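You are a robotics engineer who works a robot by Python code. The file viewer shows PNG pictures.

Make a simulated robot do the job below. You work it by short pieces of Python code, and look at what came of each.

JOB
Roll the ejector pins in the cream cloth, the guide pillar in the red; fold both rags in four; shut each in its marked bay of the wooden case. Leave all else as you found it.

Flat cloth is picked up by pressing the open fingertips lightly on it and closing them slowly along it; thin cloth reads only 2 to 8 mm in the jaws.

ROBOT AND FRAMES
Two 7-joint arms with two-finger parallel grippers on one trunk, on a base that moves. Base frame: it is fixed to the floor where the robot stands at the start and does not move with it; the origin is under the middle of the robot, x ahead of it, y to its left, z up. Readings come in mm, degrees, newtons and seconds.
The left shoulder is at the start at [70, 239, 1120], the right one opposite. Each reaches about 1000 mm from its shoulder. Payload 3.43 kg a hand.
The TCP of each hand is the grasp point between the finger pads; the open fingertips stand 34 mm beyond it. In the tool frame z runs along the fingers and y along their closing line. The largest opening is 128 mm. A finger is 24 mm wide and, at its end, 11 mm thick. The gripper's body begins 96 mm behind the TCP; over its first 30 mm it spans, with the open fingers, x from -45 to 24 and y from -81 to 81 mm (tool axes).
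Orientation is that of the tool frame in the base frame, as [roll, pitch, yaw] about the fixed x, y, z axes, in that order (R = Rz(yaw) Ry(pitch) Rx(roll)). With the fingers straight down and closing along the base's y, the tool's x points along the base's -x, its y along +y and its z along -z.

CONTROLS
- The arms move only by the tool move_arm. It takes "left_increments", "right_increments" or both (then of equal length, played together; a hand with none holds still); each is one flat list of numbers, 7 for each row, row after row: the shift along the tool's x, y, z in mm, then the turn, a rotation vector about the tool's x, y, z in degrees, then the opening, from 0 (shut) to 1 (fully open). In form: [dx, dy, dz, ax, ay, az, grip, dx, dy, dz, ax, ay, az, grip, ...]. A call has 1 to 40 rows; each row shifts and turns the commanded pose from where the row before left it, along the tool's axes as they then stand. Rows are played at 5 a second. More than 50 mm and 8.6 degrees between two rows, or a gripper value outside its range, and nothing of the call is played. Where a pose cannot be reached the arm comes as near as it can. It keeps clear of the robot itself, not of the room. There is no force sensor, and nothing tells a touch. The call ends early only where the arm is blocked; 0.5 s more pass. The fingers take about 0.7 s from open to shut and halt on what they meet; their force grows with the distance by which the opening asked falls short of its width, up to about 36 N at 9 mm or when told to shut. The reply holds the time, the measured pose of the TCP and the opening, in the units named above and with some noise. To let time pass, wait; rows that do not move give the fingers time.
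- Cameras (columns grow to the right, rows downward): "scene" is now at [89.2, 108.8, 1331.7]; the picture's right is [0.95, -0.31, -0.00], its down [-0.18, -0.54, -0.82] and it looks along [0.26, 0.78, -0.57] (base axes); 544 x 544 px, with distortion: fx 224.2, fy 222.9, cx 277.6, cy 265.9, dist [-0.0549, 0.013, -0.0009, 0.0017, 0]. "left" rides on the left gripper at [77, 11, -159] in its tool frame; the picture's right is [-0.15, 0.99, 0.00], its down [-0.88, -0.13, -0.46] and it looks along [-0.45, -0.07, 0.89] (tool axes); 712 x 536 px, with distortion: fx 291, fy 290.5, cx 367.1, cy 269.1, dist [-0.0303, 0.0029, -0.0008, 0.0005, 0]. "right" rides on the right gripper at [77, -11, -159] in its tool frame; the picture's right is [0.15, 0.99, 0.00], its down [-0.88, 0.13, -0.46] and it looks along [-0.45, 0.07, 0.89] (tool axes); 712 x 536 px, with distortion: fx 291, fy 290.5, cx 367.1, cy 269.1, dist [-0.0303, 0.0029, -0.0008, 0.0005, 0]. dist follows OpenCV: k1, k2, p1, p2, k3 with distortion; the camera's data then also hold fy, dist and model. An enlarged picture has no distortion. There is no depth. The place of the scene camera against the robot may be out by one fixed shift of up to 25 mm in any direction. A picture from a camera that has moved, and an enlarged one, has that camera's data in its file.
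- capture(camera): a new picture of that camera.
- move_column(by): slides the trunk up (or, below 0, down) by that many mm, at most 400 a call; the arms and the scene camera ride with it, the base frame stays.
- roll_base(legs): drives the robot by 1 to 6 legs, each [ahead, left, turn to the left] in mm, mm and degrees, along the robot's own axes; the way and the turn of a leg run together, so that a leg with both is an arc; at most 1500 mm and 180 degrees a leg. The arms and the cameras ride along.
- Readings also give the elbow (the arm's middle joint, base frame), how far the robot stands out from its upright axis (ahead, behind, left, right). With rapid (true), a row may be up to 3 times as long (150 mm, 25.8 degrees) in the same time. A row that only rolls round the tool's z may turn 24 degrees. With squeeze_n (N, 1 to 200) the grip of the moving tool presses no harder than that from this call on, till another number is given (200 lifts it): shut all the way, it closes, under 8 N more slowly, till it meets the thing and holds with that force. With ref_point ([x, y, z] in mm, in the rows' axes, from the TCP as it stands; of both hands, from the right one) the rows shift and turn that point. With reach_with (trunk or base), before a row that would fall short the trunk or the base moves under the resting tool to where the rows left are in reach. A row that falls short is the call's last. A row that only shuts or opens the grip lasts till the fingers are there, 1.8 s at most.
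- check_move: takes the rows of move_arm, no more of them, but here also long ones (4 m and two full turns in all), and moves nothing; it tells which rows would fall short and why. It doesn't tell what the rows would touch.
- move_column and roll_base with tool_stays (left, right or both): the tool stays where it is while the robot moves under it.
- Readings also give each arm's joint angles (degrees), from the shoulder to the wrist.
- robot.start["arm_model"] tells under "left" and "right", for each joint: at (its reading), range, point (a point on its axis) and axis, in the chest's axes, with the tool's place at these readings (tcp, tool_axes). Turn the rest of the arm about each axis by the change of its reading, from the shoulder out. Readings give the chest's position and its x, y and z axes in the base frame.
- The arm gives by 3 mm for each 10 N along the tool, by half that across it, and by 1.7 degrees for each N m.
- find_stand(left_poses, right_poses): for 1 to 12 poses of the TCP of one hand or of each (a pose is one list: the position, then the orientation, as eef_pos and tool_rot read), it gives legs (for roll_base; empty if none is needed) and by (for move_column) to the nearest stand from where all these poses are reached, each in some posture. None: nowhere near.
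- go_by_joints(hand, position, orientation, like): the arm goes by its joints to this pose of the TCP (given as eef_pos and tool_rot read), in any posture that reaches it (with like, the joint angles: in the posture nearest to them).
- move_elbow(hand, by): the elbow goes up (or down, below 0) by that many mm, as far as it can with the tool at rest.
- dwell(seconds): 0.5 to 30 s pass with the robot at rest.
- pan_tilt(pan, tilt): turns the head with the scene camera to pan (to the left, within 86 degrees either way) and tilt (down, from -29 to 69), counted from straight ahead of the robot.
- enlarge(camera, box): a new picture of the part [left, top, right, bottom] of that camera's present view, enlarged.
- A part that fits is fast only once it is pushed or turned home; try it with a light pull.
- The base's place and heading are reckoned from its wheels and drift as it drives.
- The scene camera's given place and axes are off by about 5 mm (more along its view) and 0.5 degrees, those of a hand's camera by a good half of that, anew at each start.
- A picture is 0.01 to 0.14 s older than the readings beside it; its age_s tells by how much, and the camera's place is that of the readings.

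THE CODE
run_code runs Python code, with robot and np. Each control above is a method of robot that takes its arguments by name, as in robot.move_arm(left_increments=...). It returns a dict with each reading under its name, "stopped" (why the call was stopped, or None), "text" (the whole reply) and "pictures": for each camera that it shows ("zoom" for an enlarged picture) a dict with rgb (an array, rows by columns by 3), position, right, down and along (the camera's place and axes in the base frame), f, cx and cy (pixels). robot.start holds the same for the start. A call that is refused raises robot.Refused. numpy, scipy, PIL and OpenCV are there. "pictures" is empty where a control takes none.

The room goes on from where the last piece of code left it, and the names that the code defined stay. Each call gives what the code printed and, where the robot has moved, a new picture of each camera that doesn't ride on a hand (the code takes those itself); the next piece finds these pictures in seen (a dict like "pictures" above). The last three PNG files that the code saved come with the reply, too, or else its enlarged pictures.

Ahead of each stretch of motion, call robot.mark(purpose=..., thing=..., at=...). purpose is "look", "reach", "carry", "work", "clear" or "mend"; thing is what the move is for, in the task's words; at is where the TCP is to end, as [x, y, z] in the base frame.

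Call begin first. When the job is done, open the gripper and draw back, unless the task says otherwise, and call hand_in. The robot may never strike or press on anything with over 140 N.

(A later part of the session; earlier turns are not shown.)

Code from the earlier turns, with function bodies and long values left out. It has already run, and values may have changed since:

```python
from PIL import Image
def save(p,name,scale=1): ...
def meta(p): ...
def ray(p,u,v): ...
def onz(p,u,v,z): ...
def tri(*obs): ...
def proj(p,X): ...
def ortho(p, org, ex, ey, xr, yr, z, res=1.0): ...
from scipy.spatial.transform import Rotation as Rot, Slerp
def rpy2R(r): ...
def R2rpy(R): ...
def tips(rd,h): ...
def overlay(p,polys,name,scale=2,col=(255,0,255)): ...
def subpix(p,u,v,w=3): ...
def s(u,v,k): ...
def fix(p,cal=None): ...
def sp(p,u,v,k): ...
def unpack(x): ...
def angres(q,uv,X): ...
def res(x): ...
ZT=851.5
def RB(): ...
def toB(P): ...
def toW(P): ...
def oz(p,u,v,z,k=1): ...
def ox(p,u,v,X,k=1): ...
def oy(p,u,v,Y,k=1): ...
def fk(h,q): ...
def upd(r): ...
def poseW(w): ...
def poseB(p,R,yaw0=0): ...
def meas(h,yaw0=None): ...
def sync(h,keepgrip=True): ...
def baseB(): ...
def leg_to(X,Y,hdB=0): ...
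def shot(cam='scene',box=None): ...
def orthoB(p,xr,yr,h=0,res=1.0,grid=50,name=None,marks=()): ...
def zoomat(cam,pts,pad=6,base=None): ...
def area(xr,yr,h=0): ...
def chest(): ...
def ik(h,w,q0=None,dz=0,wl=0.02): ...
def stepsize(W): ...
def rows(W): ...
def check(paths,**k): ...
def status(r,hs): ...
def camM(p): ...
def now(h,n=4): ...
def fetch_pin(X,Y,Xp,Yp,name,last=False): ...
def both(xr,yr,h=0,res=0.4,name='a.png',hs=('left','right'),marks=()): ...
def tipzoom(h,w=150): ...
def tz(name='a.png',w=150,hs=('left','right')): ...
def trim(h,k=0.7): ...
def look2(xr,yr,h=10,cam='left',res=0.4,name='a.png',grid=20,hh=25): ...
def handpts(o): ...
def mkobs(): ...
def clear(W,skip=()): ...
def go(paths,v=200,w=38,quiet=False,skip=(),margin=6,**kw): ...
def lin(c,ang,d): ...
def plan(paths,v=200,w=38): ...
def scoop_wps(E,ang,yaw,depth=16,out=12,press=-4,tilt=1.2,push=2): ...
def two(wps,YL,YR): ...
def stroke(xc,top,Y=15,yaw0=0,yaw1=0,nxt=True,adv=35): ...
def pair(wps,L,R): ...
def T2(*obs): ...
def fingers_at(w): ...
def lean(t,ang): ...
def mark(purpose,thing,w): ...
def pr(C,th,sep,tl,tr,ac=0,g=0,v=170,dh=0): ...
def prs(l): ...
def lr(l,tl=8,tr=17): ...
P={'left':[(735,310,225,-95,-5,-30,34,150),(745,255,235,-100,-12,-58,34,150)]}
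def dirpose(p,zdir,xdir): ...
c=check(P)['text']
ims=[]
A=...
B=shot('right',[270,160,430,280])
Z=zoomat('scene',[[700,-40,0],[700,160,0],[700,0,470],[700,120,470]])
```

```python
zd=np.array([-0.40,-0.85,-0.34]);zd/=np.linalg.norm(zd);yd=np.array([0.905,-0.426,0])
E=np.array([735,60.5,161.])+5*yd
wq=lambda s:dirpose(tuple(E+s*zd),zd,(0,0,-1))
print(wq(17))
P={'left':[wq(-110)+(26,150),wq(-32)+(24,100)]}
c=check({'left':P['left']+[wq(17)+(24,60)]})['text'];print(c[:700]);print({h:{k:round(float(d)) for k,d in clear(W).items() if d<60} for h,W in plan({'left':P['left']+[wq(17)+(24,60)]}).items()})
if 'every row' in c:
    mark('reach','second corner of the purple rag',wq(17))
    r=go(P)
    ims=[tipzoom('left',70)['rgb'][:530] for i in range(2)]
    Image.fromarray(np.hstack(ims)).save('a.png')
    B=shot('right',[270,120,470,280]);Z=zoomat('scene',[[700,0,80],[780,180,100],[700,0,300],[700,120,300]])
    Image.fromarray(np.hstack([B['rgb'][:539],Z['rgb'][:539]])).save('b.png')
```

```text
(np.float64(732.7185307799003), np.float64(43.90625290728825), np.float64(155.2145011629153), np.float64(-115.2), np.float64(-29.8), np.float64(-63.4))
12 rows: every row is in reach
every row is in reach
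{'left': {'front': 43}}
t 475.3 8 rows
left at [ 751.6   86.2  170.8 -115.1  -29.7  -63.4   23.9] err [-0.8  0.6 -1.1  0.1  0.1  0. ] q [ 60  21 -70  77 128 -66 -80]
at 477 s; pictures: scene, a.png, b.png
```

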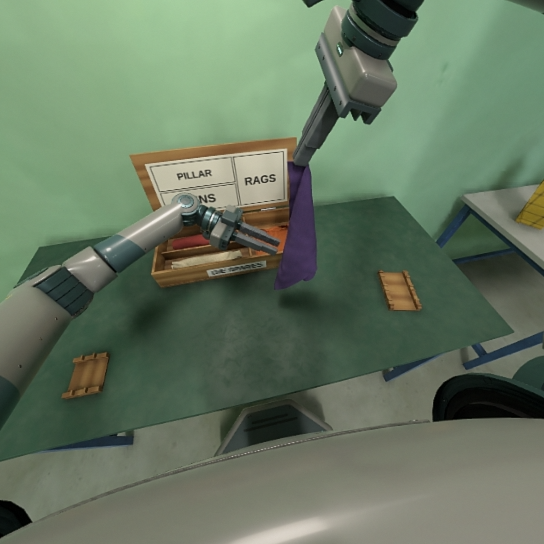

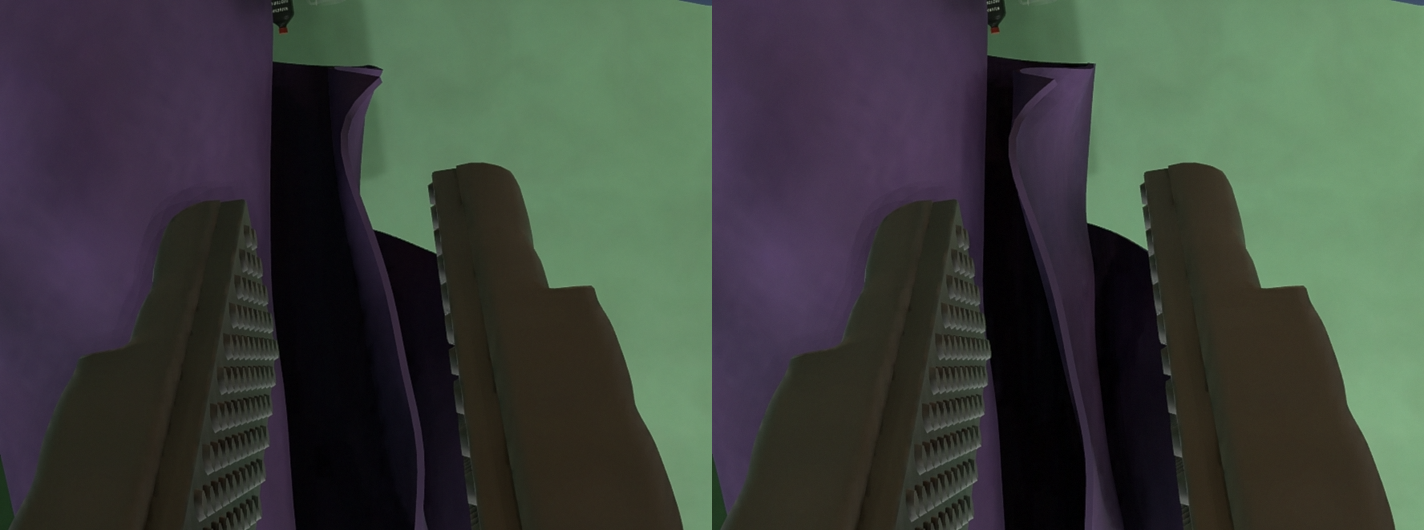

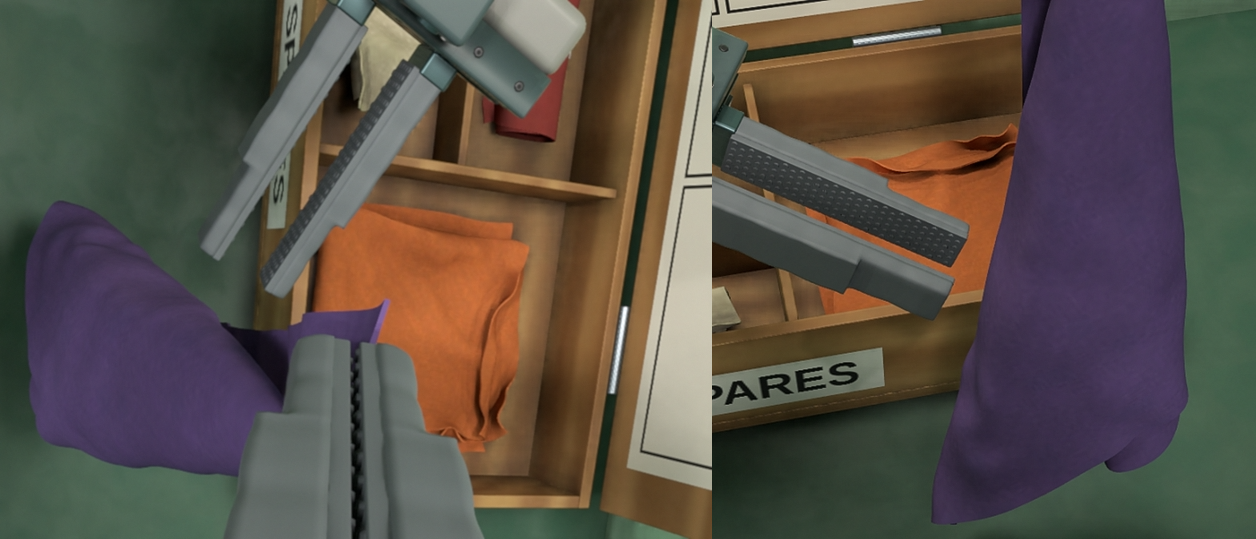

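```python
T_=tipzoom('left',70)
print(T2((A,380,292,1),(T_,363,79,1)))
for s0 in (0,17): print(np.round(proj(fix(T_),toW(E+s0*zd+[0,0,ZT]))[0]))
```

```text
(array([736.4,  45.4, 142.1]), [0.8, 0.8])
[356. 192.]
[356. 158.]
at 477 s; pictures: 901_zoom.png
```

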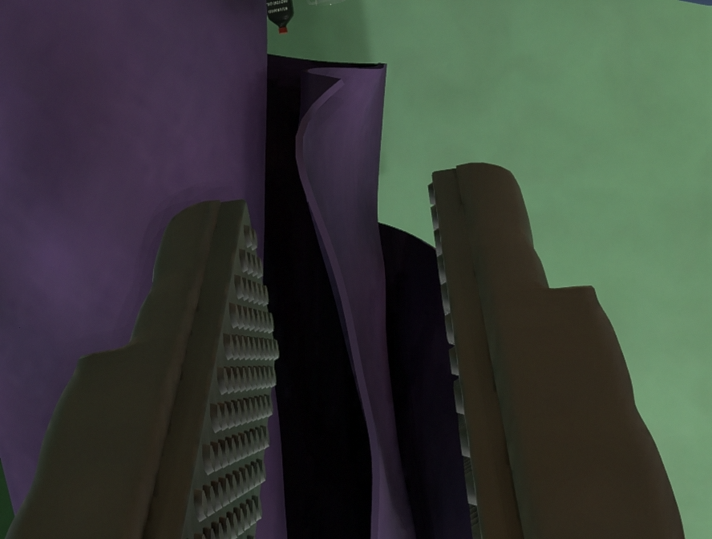

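```python
E=E+np.array([0,0,2.5])+1.0*yd
r=go({'left':[wq(24)+(24,70),wq(24.5)+(0,-0.2)]},quiet=True)
r=go({'left':[wq(0)+(0,60)]})
ims=[tipzoom('left',90)['rgb'][:539],shot('right',[270,120,470,280])['rgb'][:539]]
Image.fromarray(np.hstack(ims)).save('a.png')
```

```text
t 479.6 2 rows
left at [ 739.2   59.4  162.2 -115.1  -29.8  -63.2    2. ] err [-1.2  1.5 -1.3  0.1  0.   0.2] q [ 59  18 -71  78 127 -63 -78]
at 481 s; pictures: scene, a.png
```

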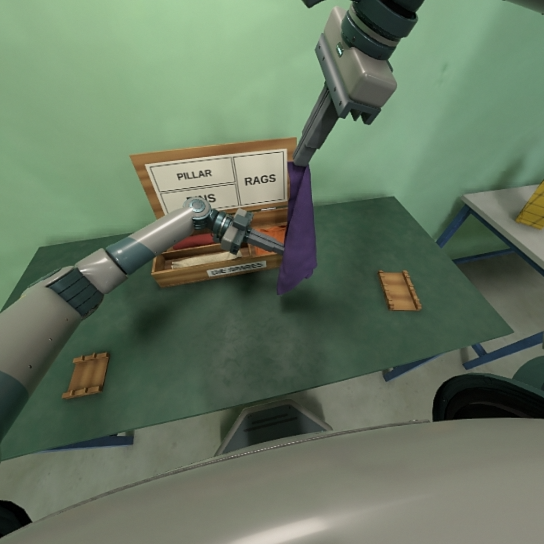

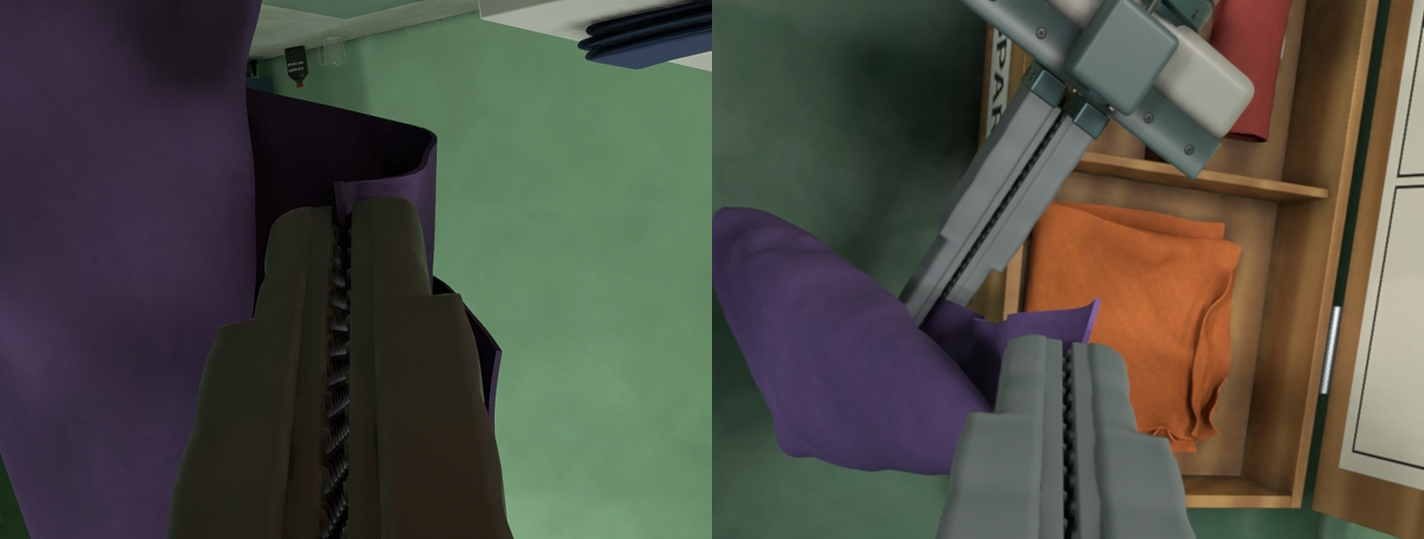

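```python
P={'left':[(738,180,178,-106,-16,-46,0,150),(718,295,250,-96,0,-22,0,170),(700,342,348,-90,10,-2,0,150)],
   'right':[(700,70,400,-90,17,25,0,150),(700,77,362,-90,13,37,0,170),(700,82,338,-90,10,46,0,150)]}
c=check(P)['text'];print(c[:700])
if 'every row' in c:
    mark('work','purple rag: spread by two corners',P['left'][-1])
    r=go(P)
    print(meas('right'),meas('left'))
    Z=zoomat('scene',[[700,20,0],[700,400,0],[700,20,390],[700,400,390]]);save(Z,'b.png',1.8)
    Image.fromarray(np.hstack([shot('left')['rgb'],shot('right')['rgb']])).save('a.png')
```

```text
12 rows: every row is in reach
every row is in reach
t 485.8 12 rows
left at [697.3 342.8 346.8 -90.   10.   -1.9   2. ] err [-2.7  0.8 -1.2 -0.  -0.   0.1] q [109  40 -89 125 100 -90  -4]
right at [699.8  82.9 336.7 -89.8   9.9  46.    0.7] err [-0.2  0.9 -1.3  0.2 -0.1 -0. ] q [ 90  62 -80 128 -74  51 -28]
[699.8  82.9 336.7 -89.8   9.9  46.    0.7] [697.3 342.8 346.8 -90.   10.   -1.9   2. ]
at 488 s; pictures: scene, b.png, a.png
```

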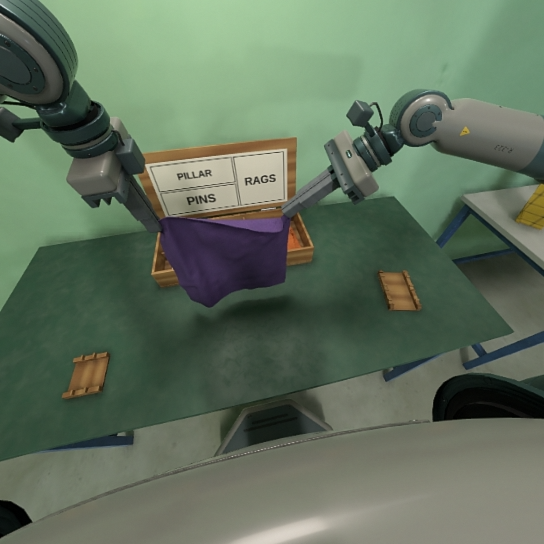

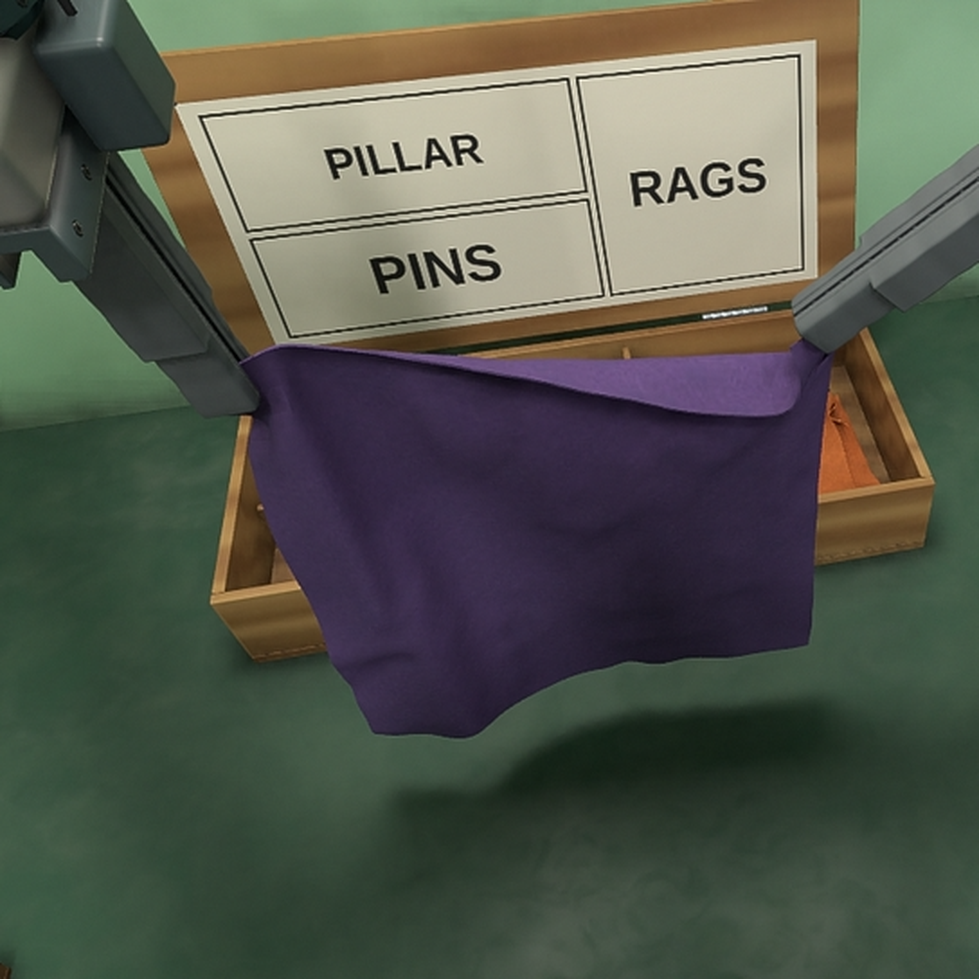

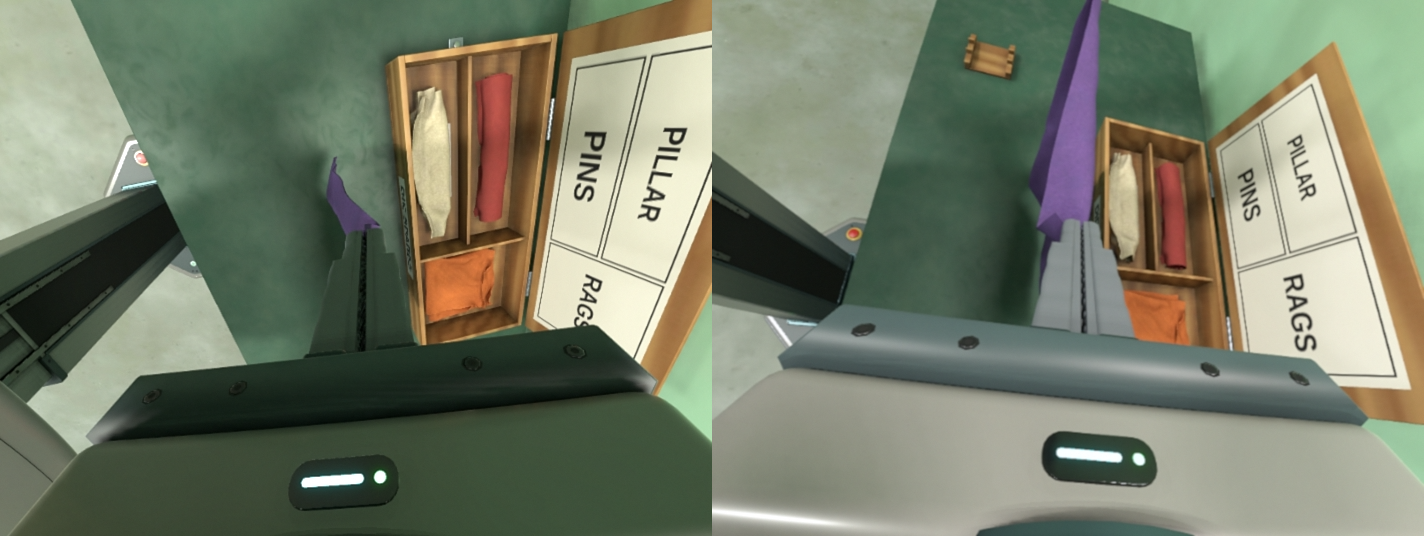

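```python
Lf=shot('left');Rr=shot('right');Z=zoomat('scene',[[700,20,0],[700,400,0],[700,20,390],[700,400,390]])
A=shot('left',[290,130,410,220]);B=shot('right',[300,150,420,260])
Image.fromarray(np.hstack([A['rgb'][:530],B['rgb'][:530],Z['rgb'][:530]])).save('a.png')
print(T2((Z,374,732,1.8),(Lf,335,156,1)))
for uv in [(808,645),(826,356),(247,416),(243,362),(640,662),(470,738)]: print(uv,np.round(ox(Z,*uv,705,1.8)-[0,0,ZT]))
print(T2((Z,792,411,1.8),(Rr,1040-712,228,1)))
```

```text
(array([700.6, 372.5,  52.7]), [5.4, 5.4])
(808, 645) [705.  75.  49.]
(826, 356) [705.  73. 315.]
(247, 416) [705. 347. 328.]
(243, 362) [705. 337. 358.]
(640, 662) [705. 195.  67.]
(470, 738) [705. 324.   8.]
(array([676.2,  97.8, 309.2]), [0.9, 0.9])
at 489 s; pictures: a.png
```

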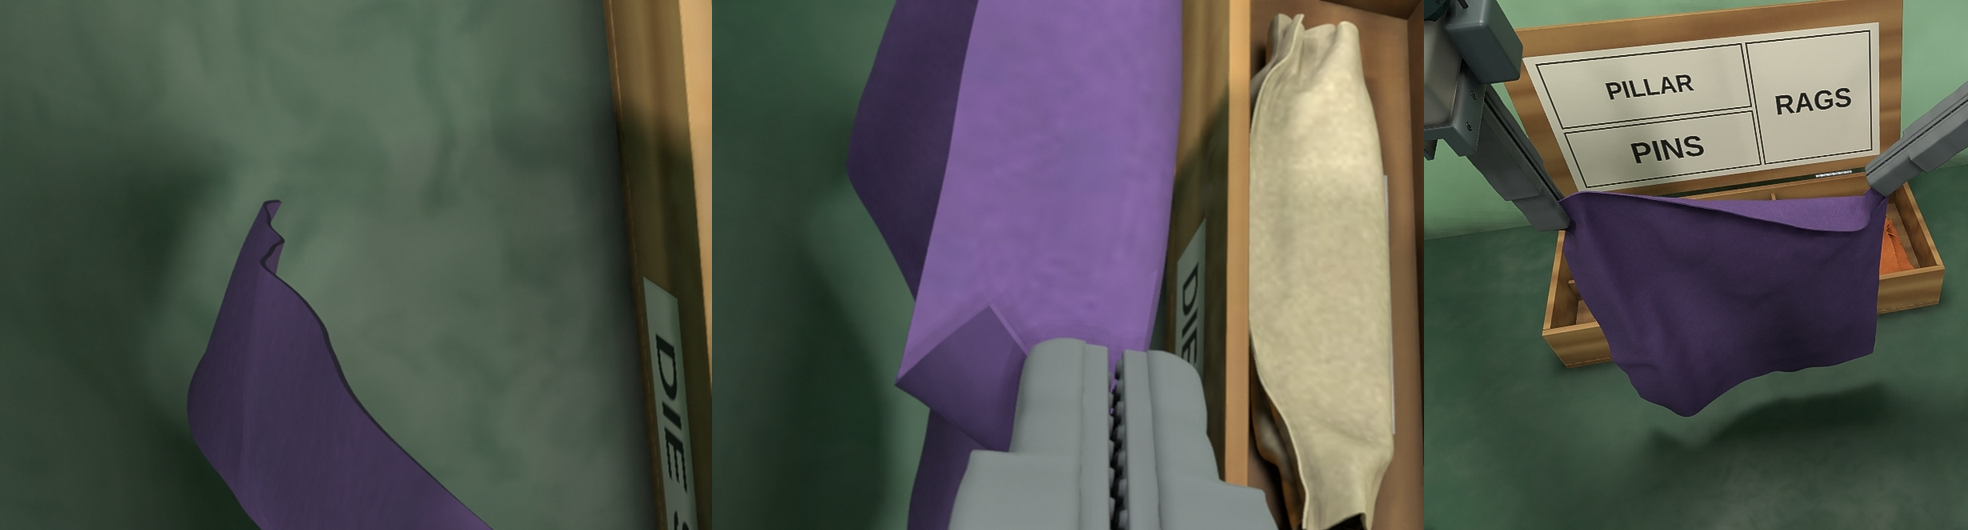

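```python
wp=[(640,335,2,150),(585,318,-6,120),(590,292,-6,80),(640,279,0,110),(700,256,5,130),(752,216,10,130),(780,170,12,110),(786,138,14,80)]
yl=[345,348,350,351,352,352,352,352];yr=[81,81,81,81,81,81,81,81]
P={'left':[(w[0],y,w[1],-90,w[2],-2,0,w[3]) for w,y in zip(wp,yl)],'right':[(w[0],y,w[1]-10,-90,w[2],44,0,w[3]) for w,y in zip(wp,yr)]}
c=check(P)['text'];print(c[:700]);print({h:{k:round(float(d)) for k,d in clear(W).items() if d<60} for h,W in plan(P).items()})
if 'every row' in c:
    mark('work','purple rag: lay its lower half flat',P['left'][-1])
    r=go(P)
    Z=zoomat('scene',[[580,40,0],[580,400,0],[790,40,160],[790,400,160]]);save(Z,'b.png',1.6)
    Lf=shot('left');Rr=shot('right')
    Image.fromarray(np.vstack([np.array(orthoB(p,(580,800),(30,410),1,0.45,grid=20)) for p in (Lf,Z)])).save('a.png')
```

```text
16 rows: every row is in reach
every row is in reach
{'left': {}, 'right': {'front': 46}}
t 493.0 16 rows
left at [786.  351.8 138.5 -90.   14.2  -1.8   2. ] err [ 0.  -0.2  0.5  0.   0.2  0.2] q [  89   38 -101  116   70  -76   -8]
right at [788.7  80.8 128.8 -89.9  13.8  44.1   0.7] err [ 2.7 -0.2  0.8  0.1 -0.2  0.1] q [ 71  54 -89 110 -87  37 -43]
at 493 s; pictures: scene, b.png, a.png
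```

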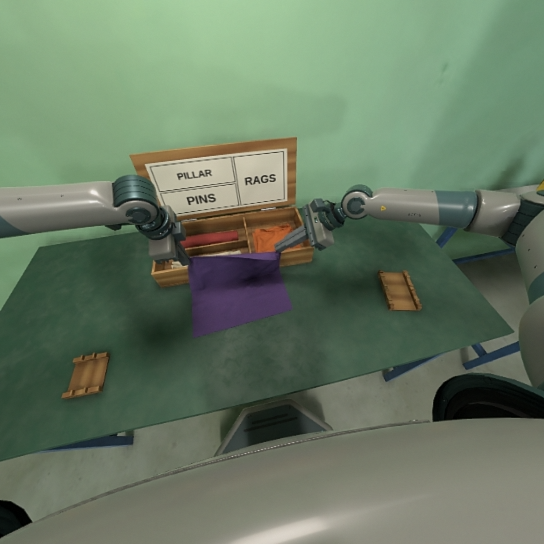

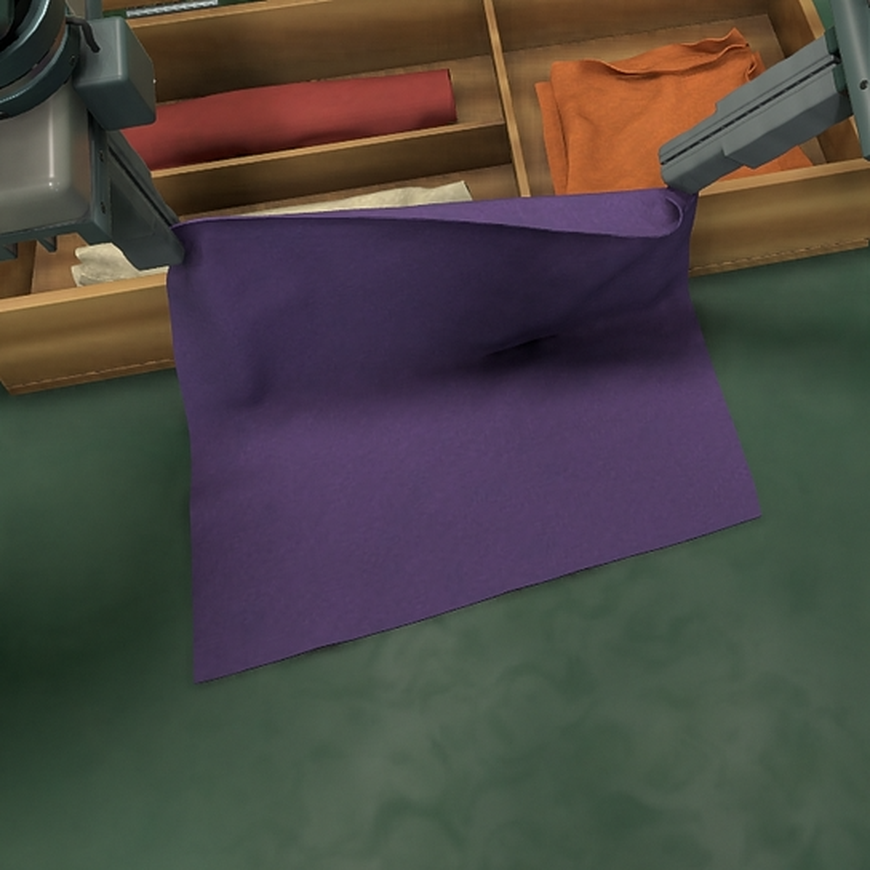

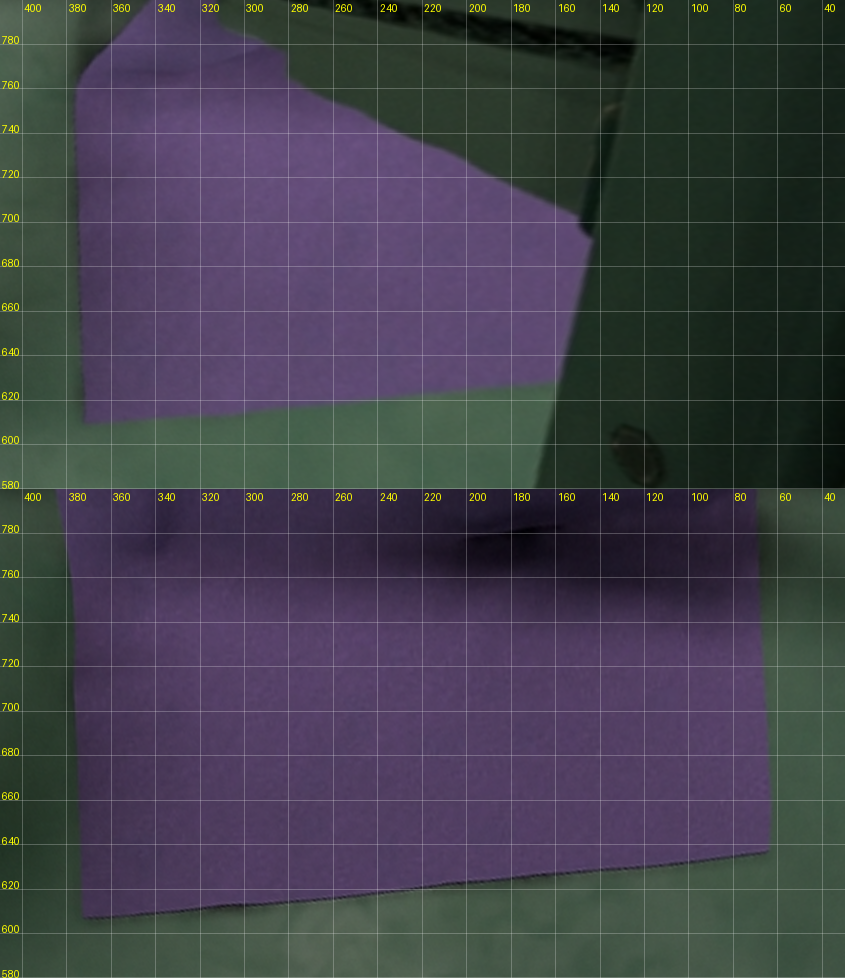

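```python
P={'left':[(756,353,106,-89,18,-2,0,130),(700,354,58,-87,21,-2,0,140),(652,354,27,-85,22,-2,0,120),(625,354,17,-85,22,-2,0,80)],
   'right':[(765,80,102,-89,16,42,0,130),(722,79,60,-87,18,38,0,140),(688,78,38,-85,19,34,0,120),(669,77,31,-85,19,32,0,80)]}
c=check(P)['text'];print(c[:700]);print({h:{k:round(float(d)) for k,d in clear(W).items() if d<60} for h,W in plan(P).items()})
if 'every row' in c:
    mark('work','purple rag: first fold',P['left'][-1])
    r=go(P)
    Z=zoomat('scene',[[590,40,0],[590,400,0],[800,40,0],[800,400,0]]);save(Z,'b.png',1.8)
    Lf=shot('left');Rr=shot('right');tz('c.png',130)
    Image.fromarray(np.vstack([np.array(orthoB(p,(580,810),(30,410),3,0.5,grid=20)) for p in (Lf,Rr,Z)])).save('a.png')
```

```text
9 rows: every row is in reach
every row is in reach
{'left': {'front': 54}, 'right': {'front': 39}}
t 495.5 9 rows
left at [624.9 353.8  16.5 -85.2  21.9  -2.1   2. ] err [-0.1 -0.2 -0.5 -0.2 -0.1 -0.1] q [  70   40 -112  139   31  -86   23]
right at [671.   79.   31.3 -84.8  18.7  32.    0.7] err [ 2.   2.   0.3  0.2 -0.3  0. ] q [  56   56  -91  129 -138   45  -12]
at 496 s; pictures: scene, b.png, c.png, a.png
```

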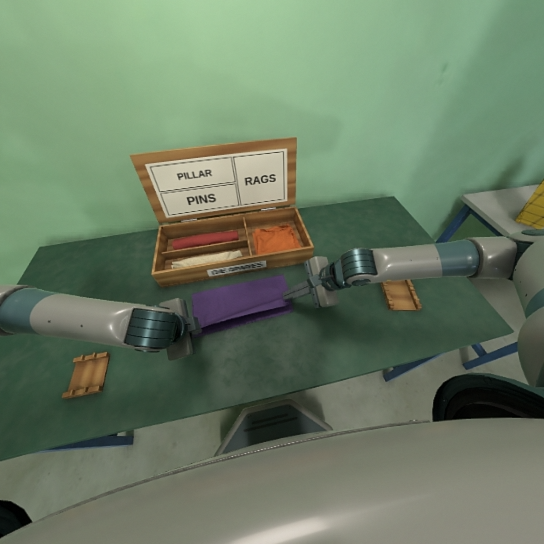

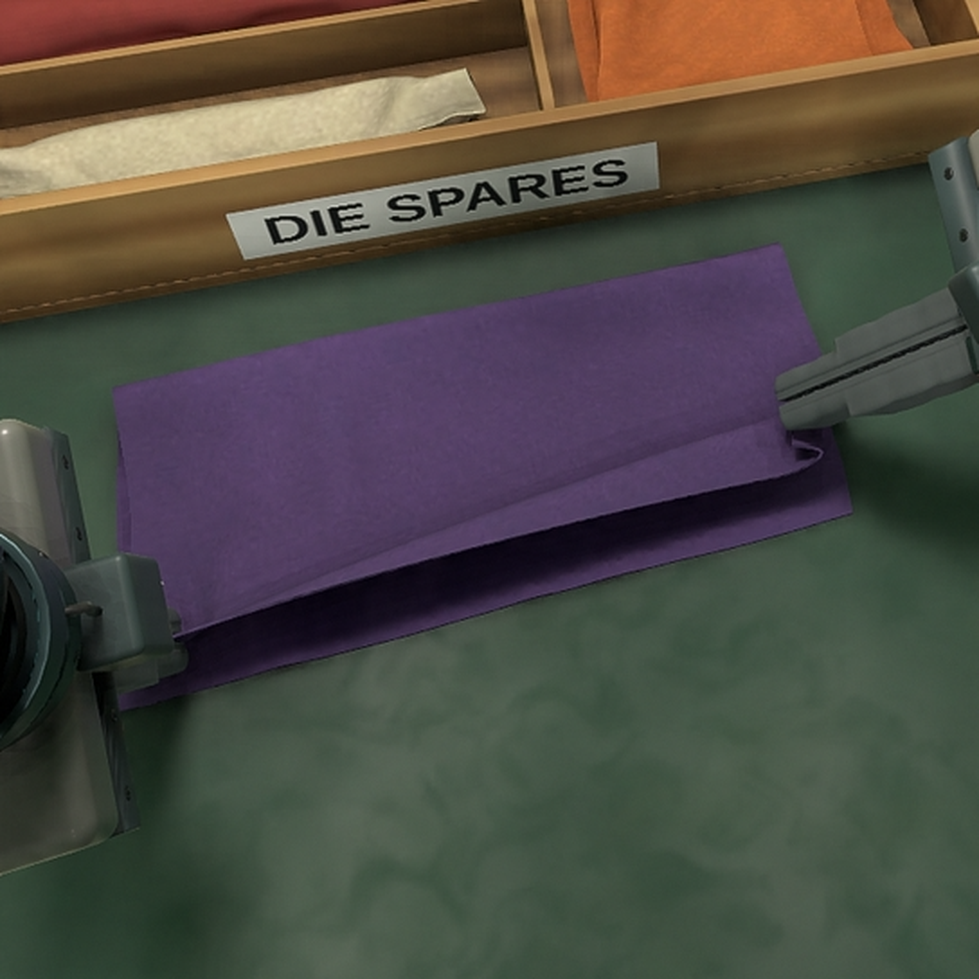

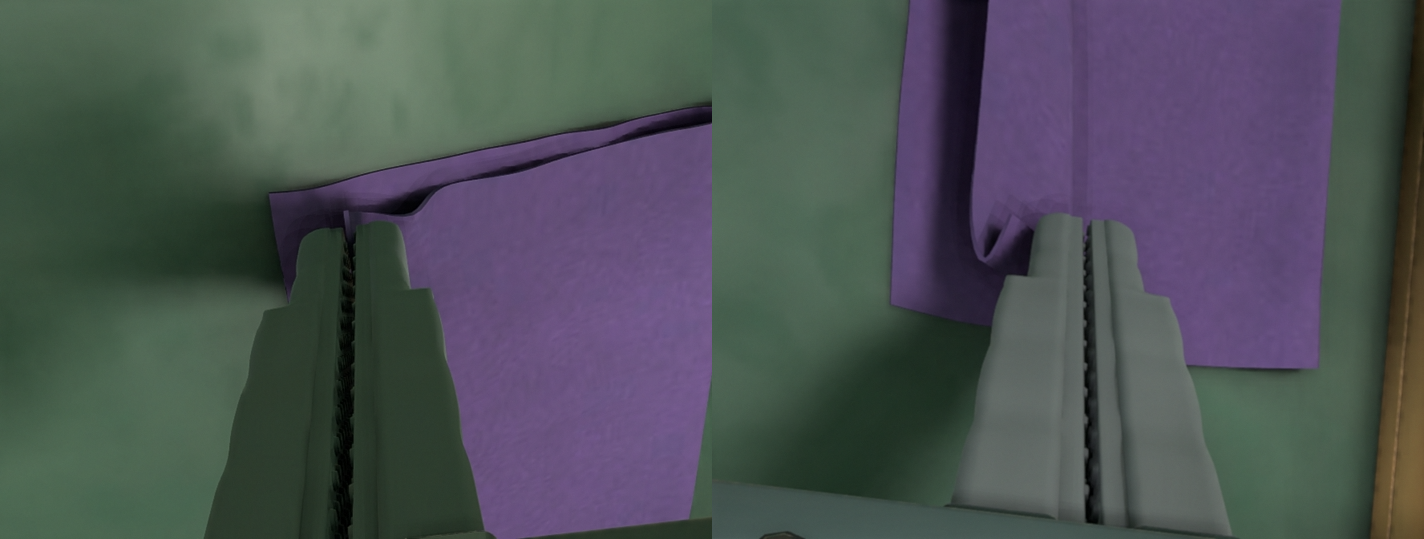

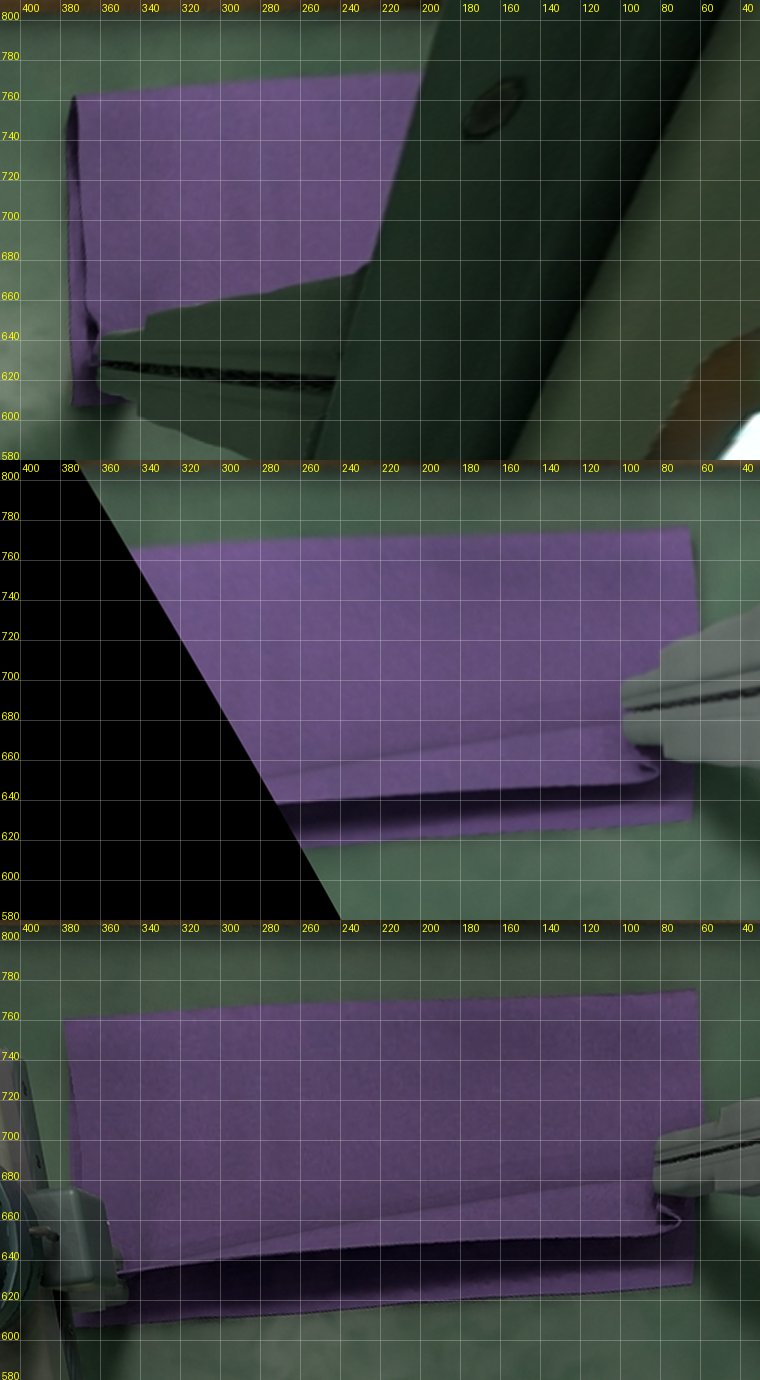

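```python
trim('left');trim('right')
mark('work','purple rag: corners onto corners',(620,356,9,-85,22,-2))
r=go({'left':[(620,356,9,-85,22,-2,0,50)],'right':[(668,75,16,-85,19,32,0,50)]},quiet=True)
mark('clear','purple rag',(625,372,80,0,4,0))
P={'left':[(619,356,10,-85,22,-2,14,-0.4),(607,358,12,-85,20,-2,16,60),(606,364,50,-65,12,0,24,120),(622,372,80,-25,6,0,30,150),(625,372,80,0,4,0,30,150)],
   'right':[(667,75,17,-85,19,32,14,-0.4),(660,56,22,-85,19,32,18,60),(675,60,70,-65,12,22,24,120),(720,160,120,-25,0,8,30,220),(748,250,120,0,-6,0,30,220)]}
c=check(P)['text'];print(c[:600])
if 'every row' in c:
    r=go(P)
    Z=zoomat('scene',[[590,40,0],[590,400,0],[800,40,0],[800,400,0]]);save(Z,'b.png',1.8)
    Lf=shot('left');Rr=shot('right')
    Image.fromarray(np.vstack([np.array(orthoB(p,(580,810),(30,410),3,0.45,grid=20)) for p in (Lf,Rr,Z)])).save('a.png')
```

```text
19 rows: every row is in reach
every row is in reach
t 501.9 19 rows
left at [623.1 373.8  79.8   0.1   3.9   0.2  29.9] err [-1.9  1.8 -0.2  0.1 -0.1  0.2] q [ 68  43 -88 134  66 -92  91]
right at [746.9 249.5 120.5   0.2  -5.8  -0.   30.4] err [-1.1 -0.5  0.5  0.2  0.2 -0. ] q [  87    9  -99   90  -87   81 -100]
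at 502 s; pictures: scene, b.png, a.png
```

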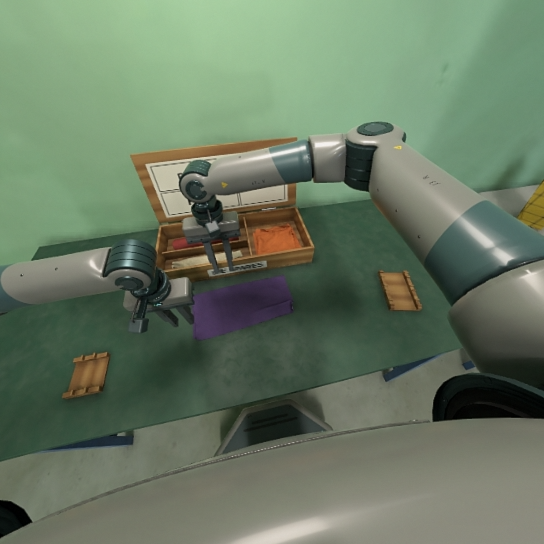

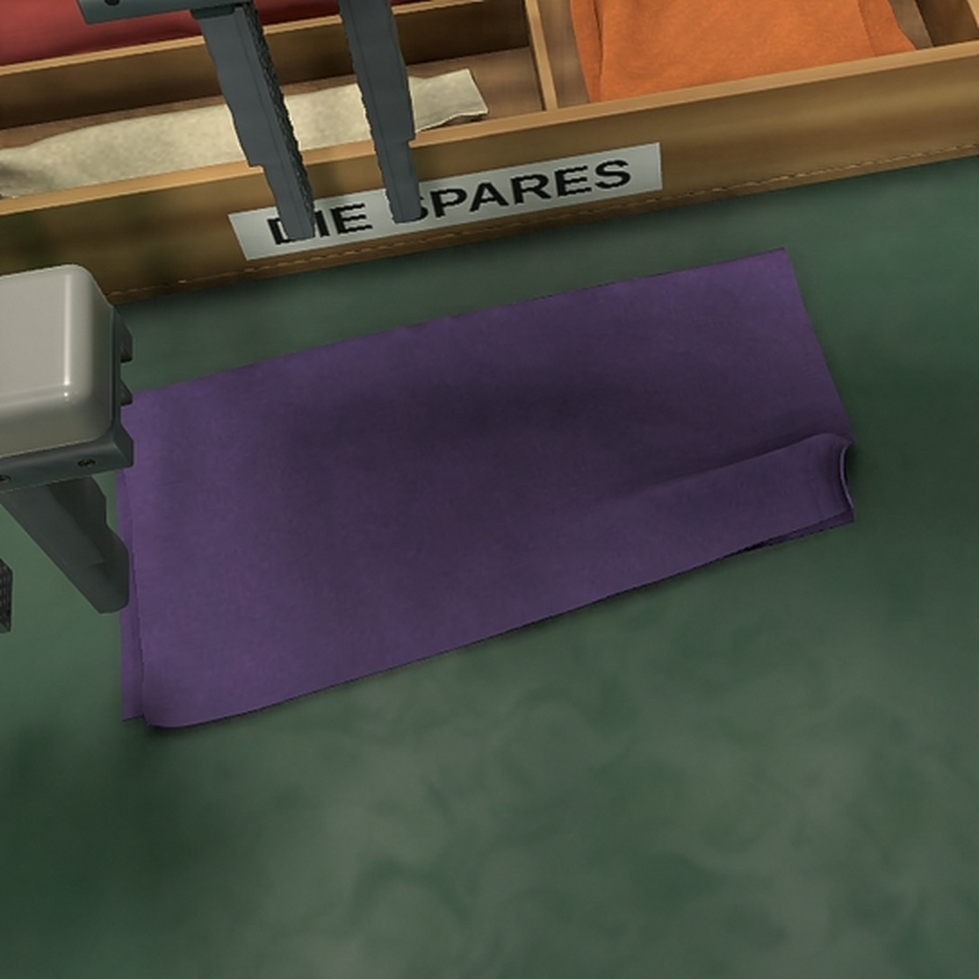

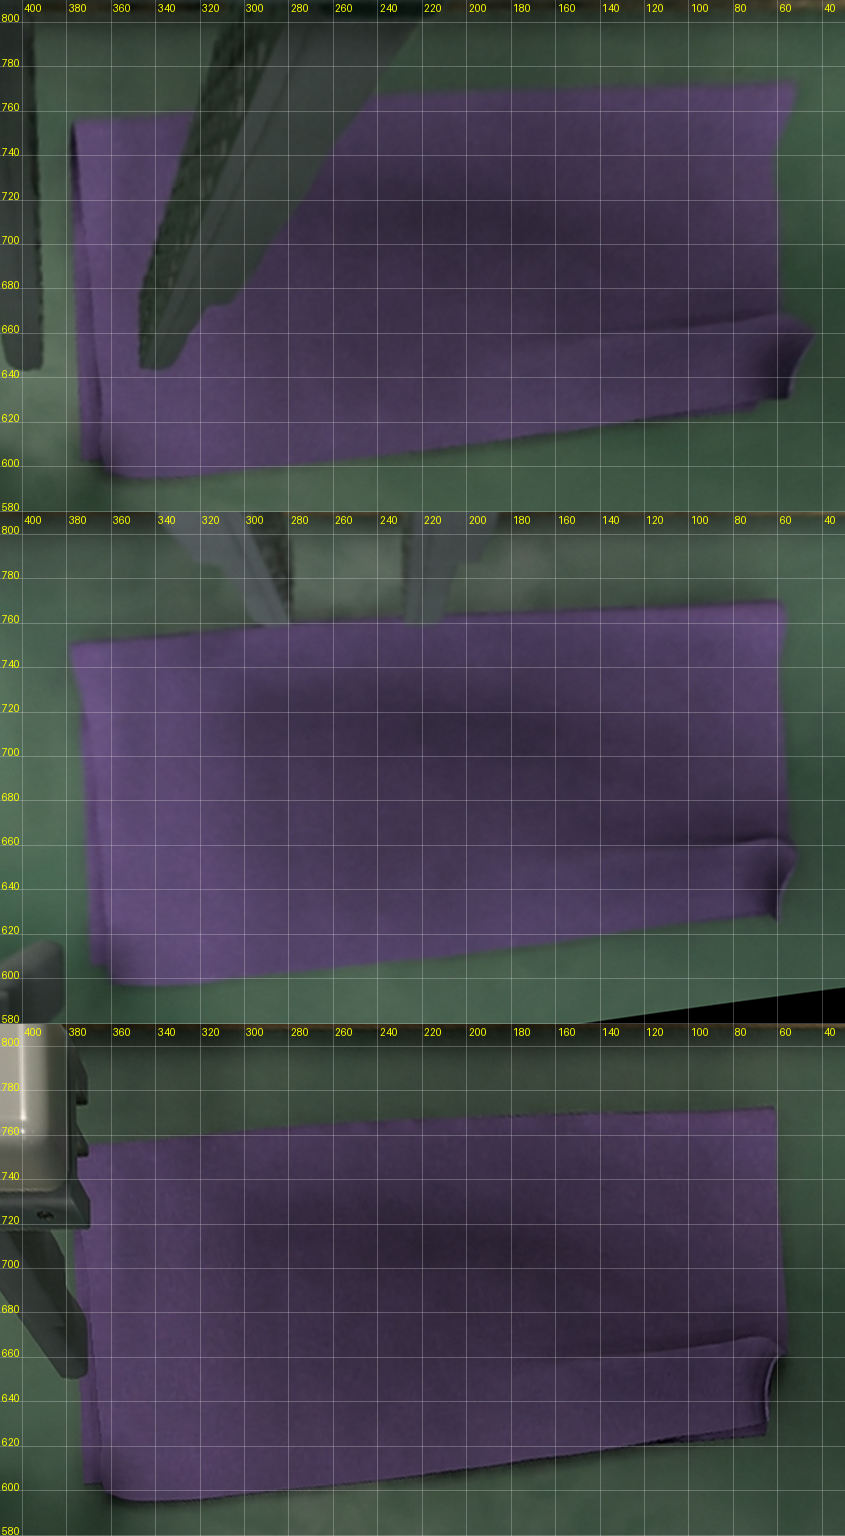

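```python
d,s_=scoop_wps((619,372.5),91.5,1.5,depth=23,out=11,press=-4.5,tilt=4.0)
mark('reach','purple rag: near corner of the left end',d[-1]);trim('left')
r=go({'left':[(d[0][0],d[0][1],35,1.5,d[0][4],d[0][5],34,130)]+d})
A=tipzoom('left',100);B=zoomat('right',area((595,650),(340,400),20))
Image.fromarray(np.hstack([A['rgb'][:530],B['rgb'][:530]])).save('a.png')
```

```text
t 503.7 7 rows
left at [620.7 366.5   0.2   1.5   0.2  -3.6  33.6] err [ 1.5  0.   4.7 -0.   0.1  0.4] q [ 60  44 -90 126  60 -82  85]
at 504 s; pictures: scene, a.png
```

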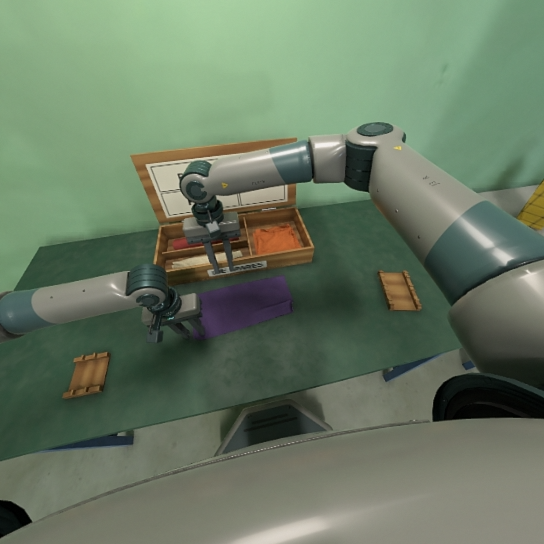

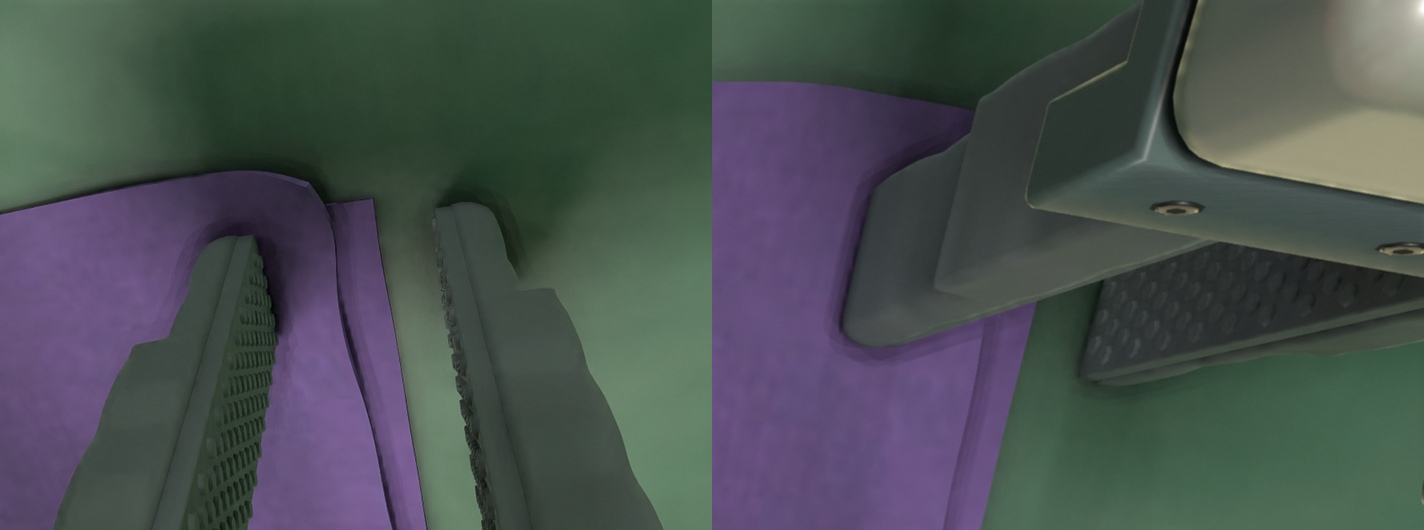

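```python
d,s_=scoop_wps((619,372.5),91.5,1.5,depth=23,out=11,press=-4.5,tilt=2.6)
e=s_[-1]
P={'left':s_+[(e[0],e[1]+3,12,1.5,6,0,0,60),(e[0],e[1]+5,17,1.5,22,0,0,-0.6)]}
c=check(P)['text'];print(c[:300])
r=go(P)
A=tipzoom('left',130);B=zoomat('right',area((595,770),(330,400),20));Z=zoomat('scene',area((595,770),(330,400),20))
Image.fromarray(np.hstack([A['rgb'][:530],B['rgb'][:530]])).save('a.png')
Image.fromarray(np.hstack([np.array(orthoB(p,(590,780),(320,400),3,0.25,grid=10)) for p in (shot('left'),B,Z)])).save('b.png')
```

```text
14 rows: every row is in reach
every row is in reach
t 507.2 14 rows
left at [619.9 356.8  16.    1.4  21.9   0.2   3.2] err [ 0.3 -0.7 -1.  -0.1 -0.1  0.2] q [ 57  40 -98 140  30 -95 101]
at 507 s; pictures: scene, a.png, b.png
```

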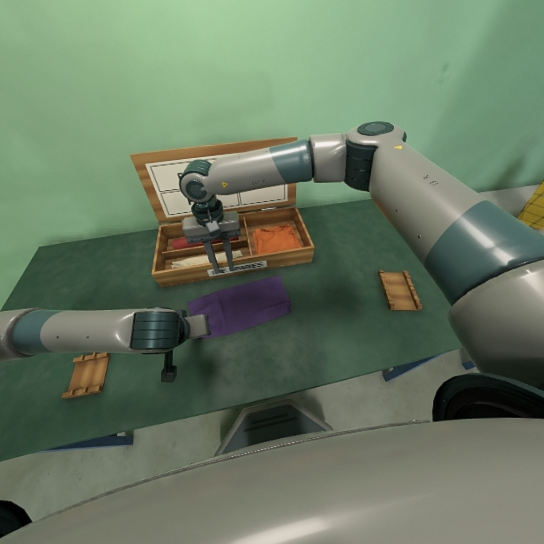

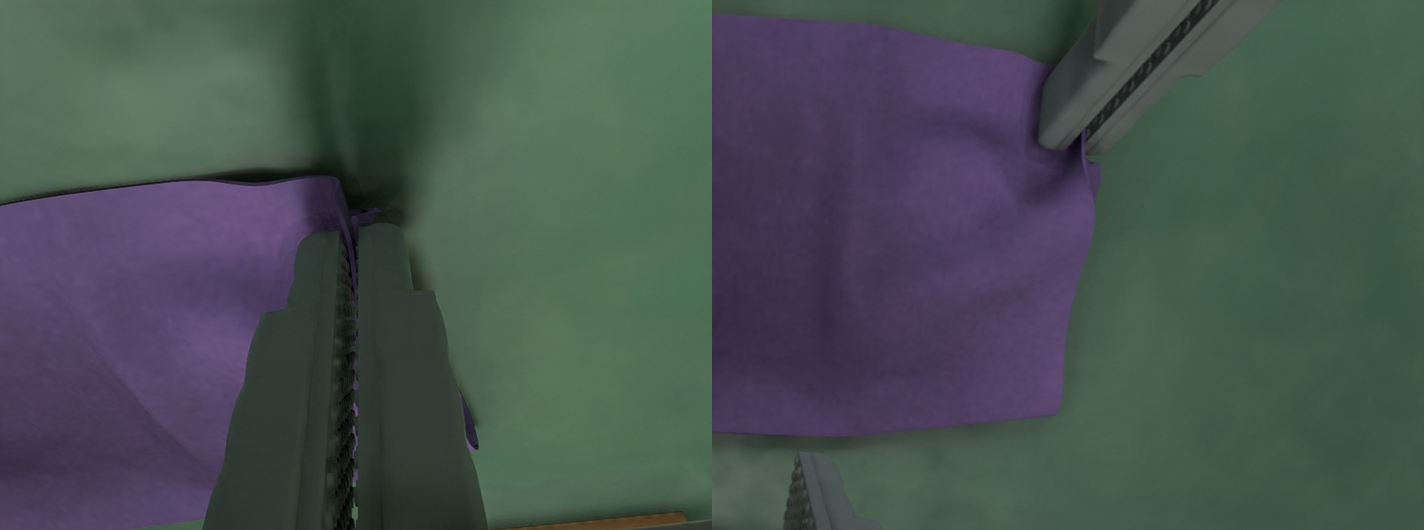

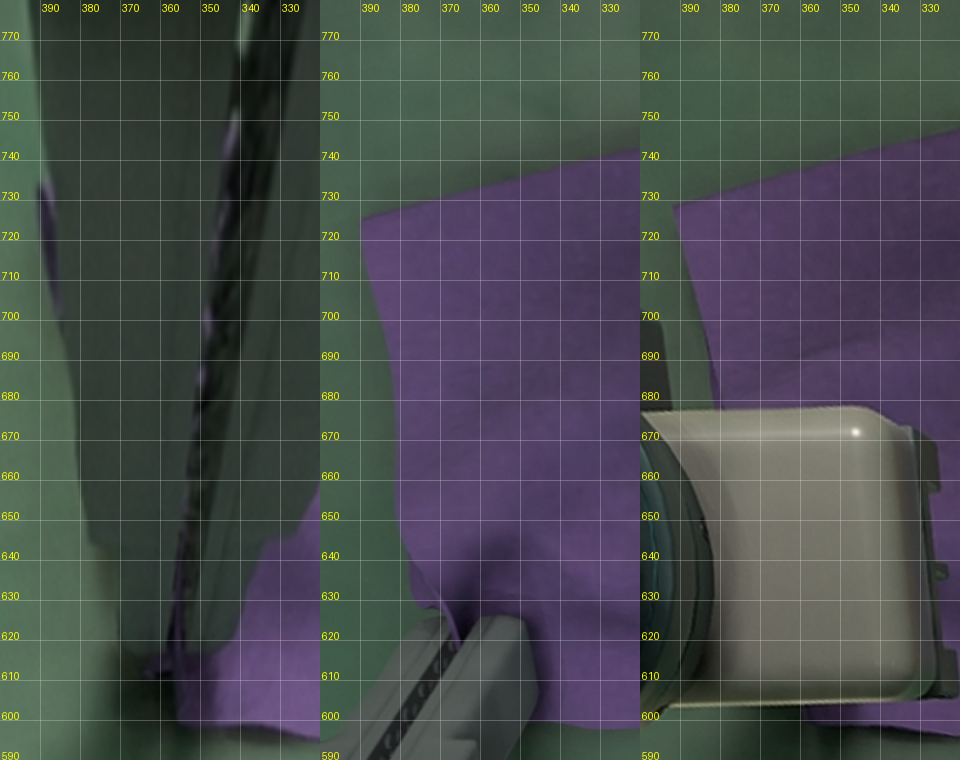

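```python
d,s_=scoop_wps((713,386.5),101,10,depth=19,out=12,press=-4.5,tilt=2.2)
e=s_[-1]
Pr=[(735,350,85,8,-3,0,31,200),(d[0][0],d[0][1],36,10,d[0][4],d[0][5],31,140)]+d+s_+[(e[0]+4,e[1]-2,20,8,-6,0,0,60)]
c=check({'right':Pr})['text'];print(c[:500])
if 'every row' in c:
    mark('reach','purple rag: far corner of the left end',d[-1]);trim('right')
    r=go({'right':Pr})
    tz('a.png',140)
    Z=zoomat('scene',[[590,40,0],[590,400,0],[800,40,0],[800,400,0]]);orthoB(Z,(580,810),(30,410),3,0.45,grid=20,name='b.png')
```

```text
22 rows: every row is in reach
every row is in reach
t 512.2 22 rows
right at [718.5 369.   20.5   8.   -5.9   0.1   2.4] err [-1.6  0.2  0.5 -0.   0.1  0.1] q [  78   -8 -103   73  -92   76 -107]
at 512 s; pictures: scene, a.png, b.png
```

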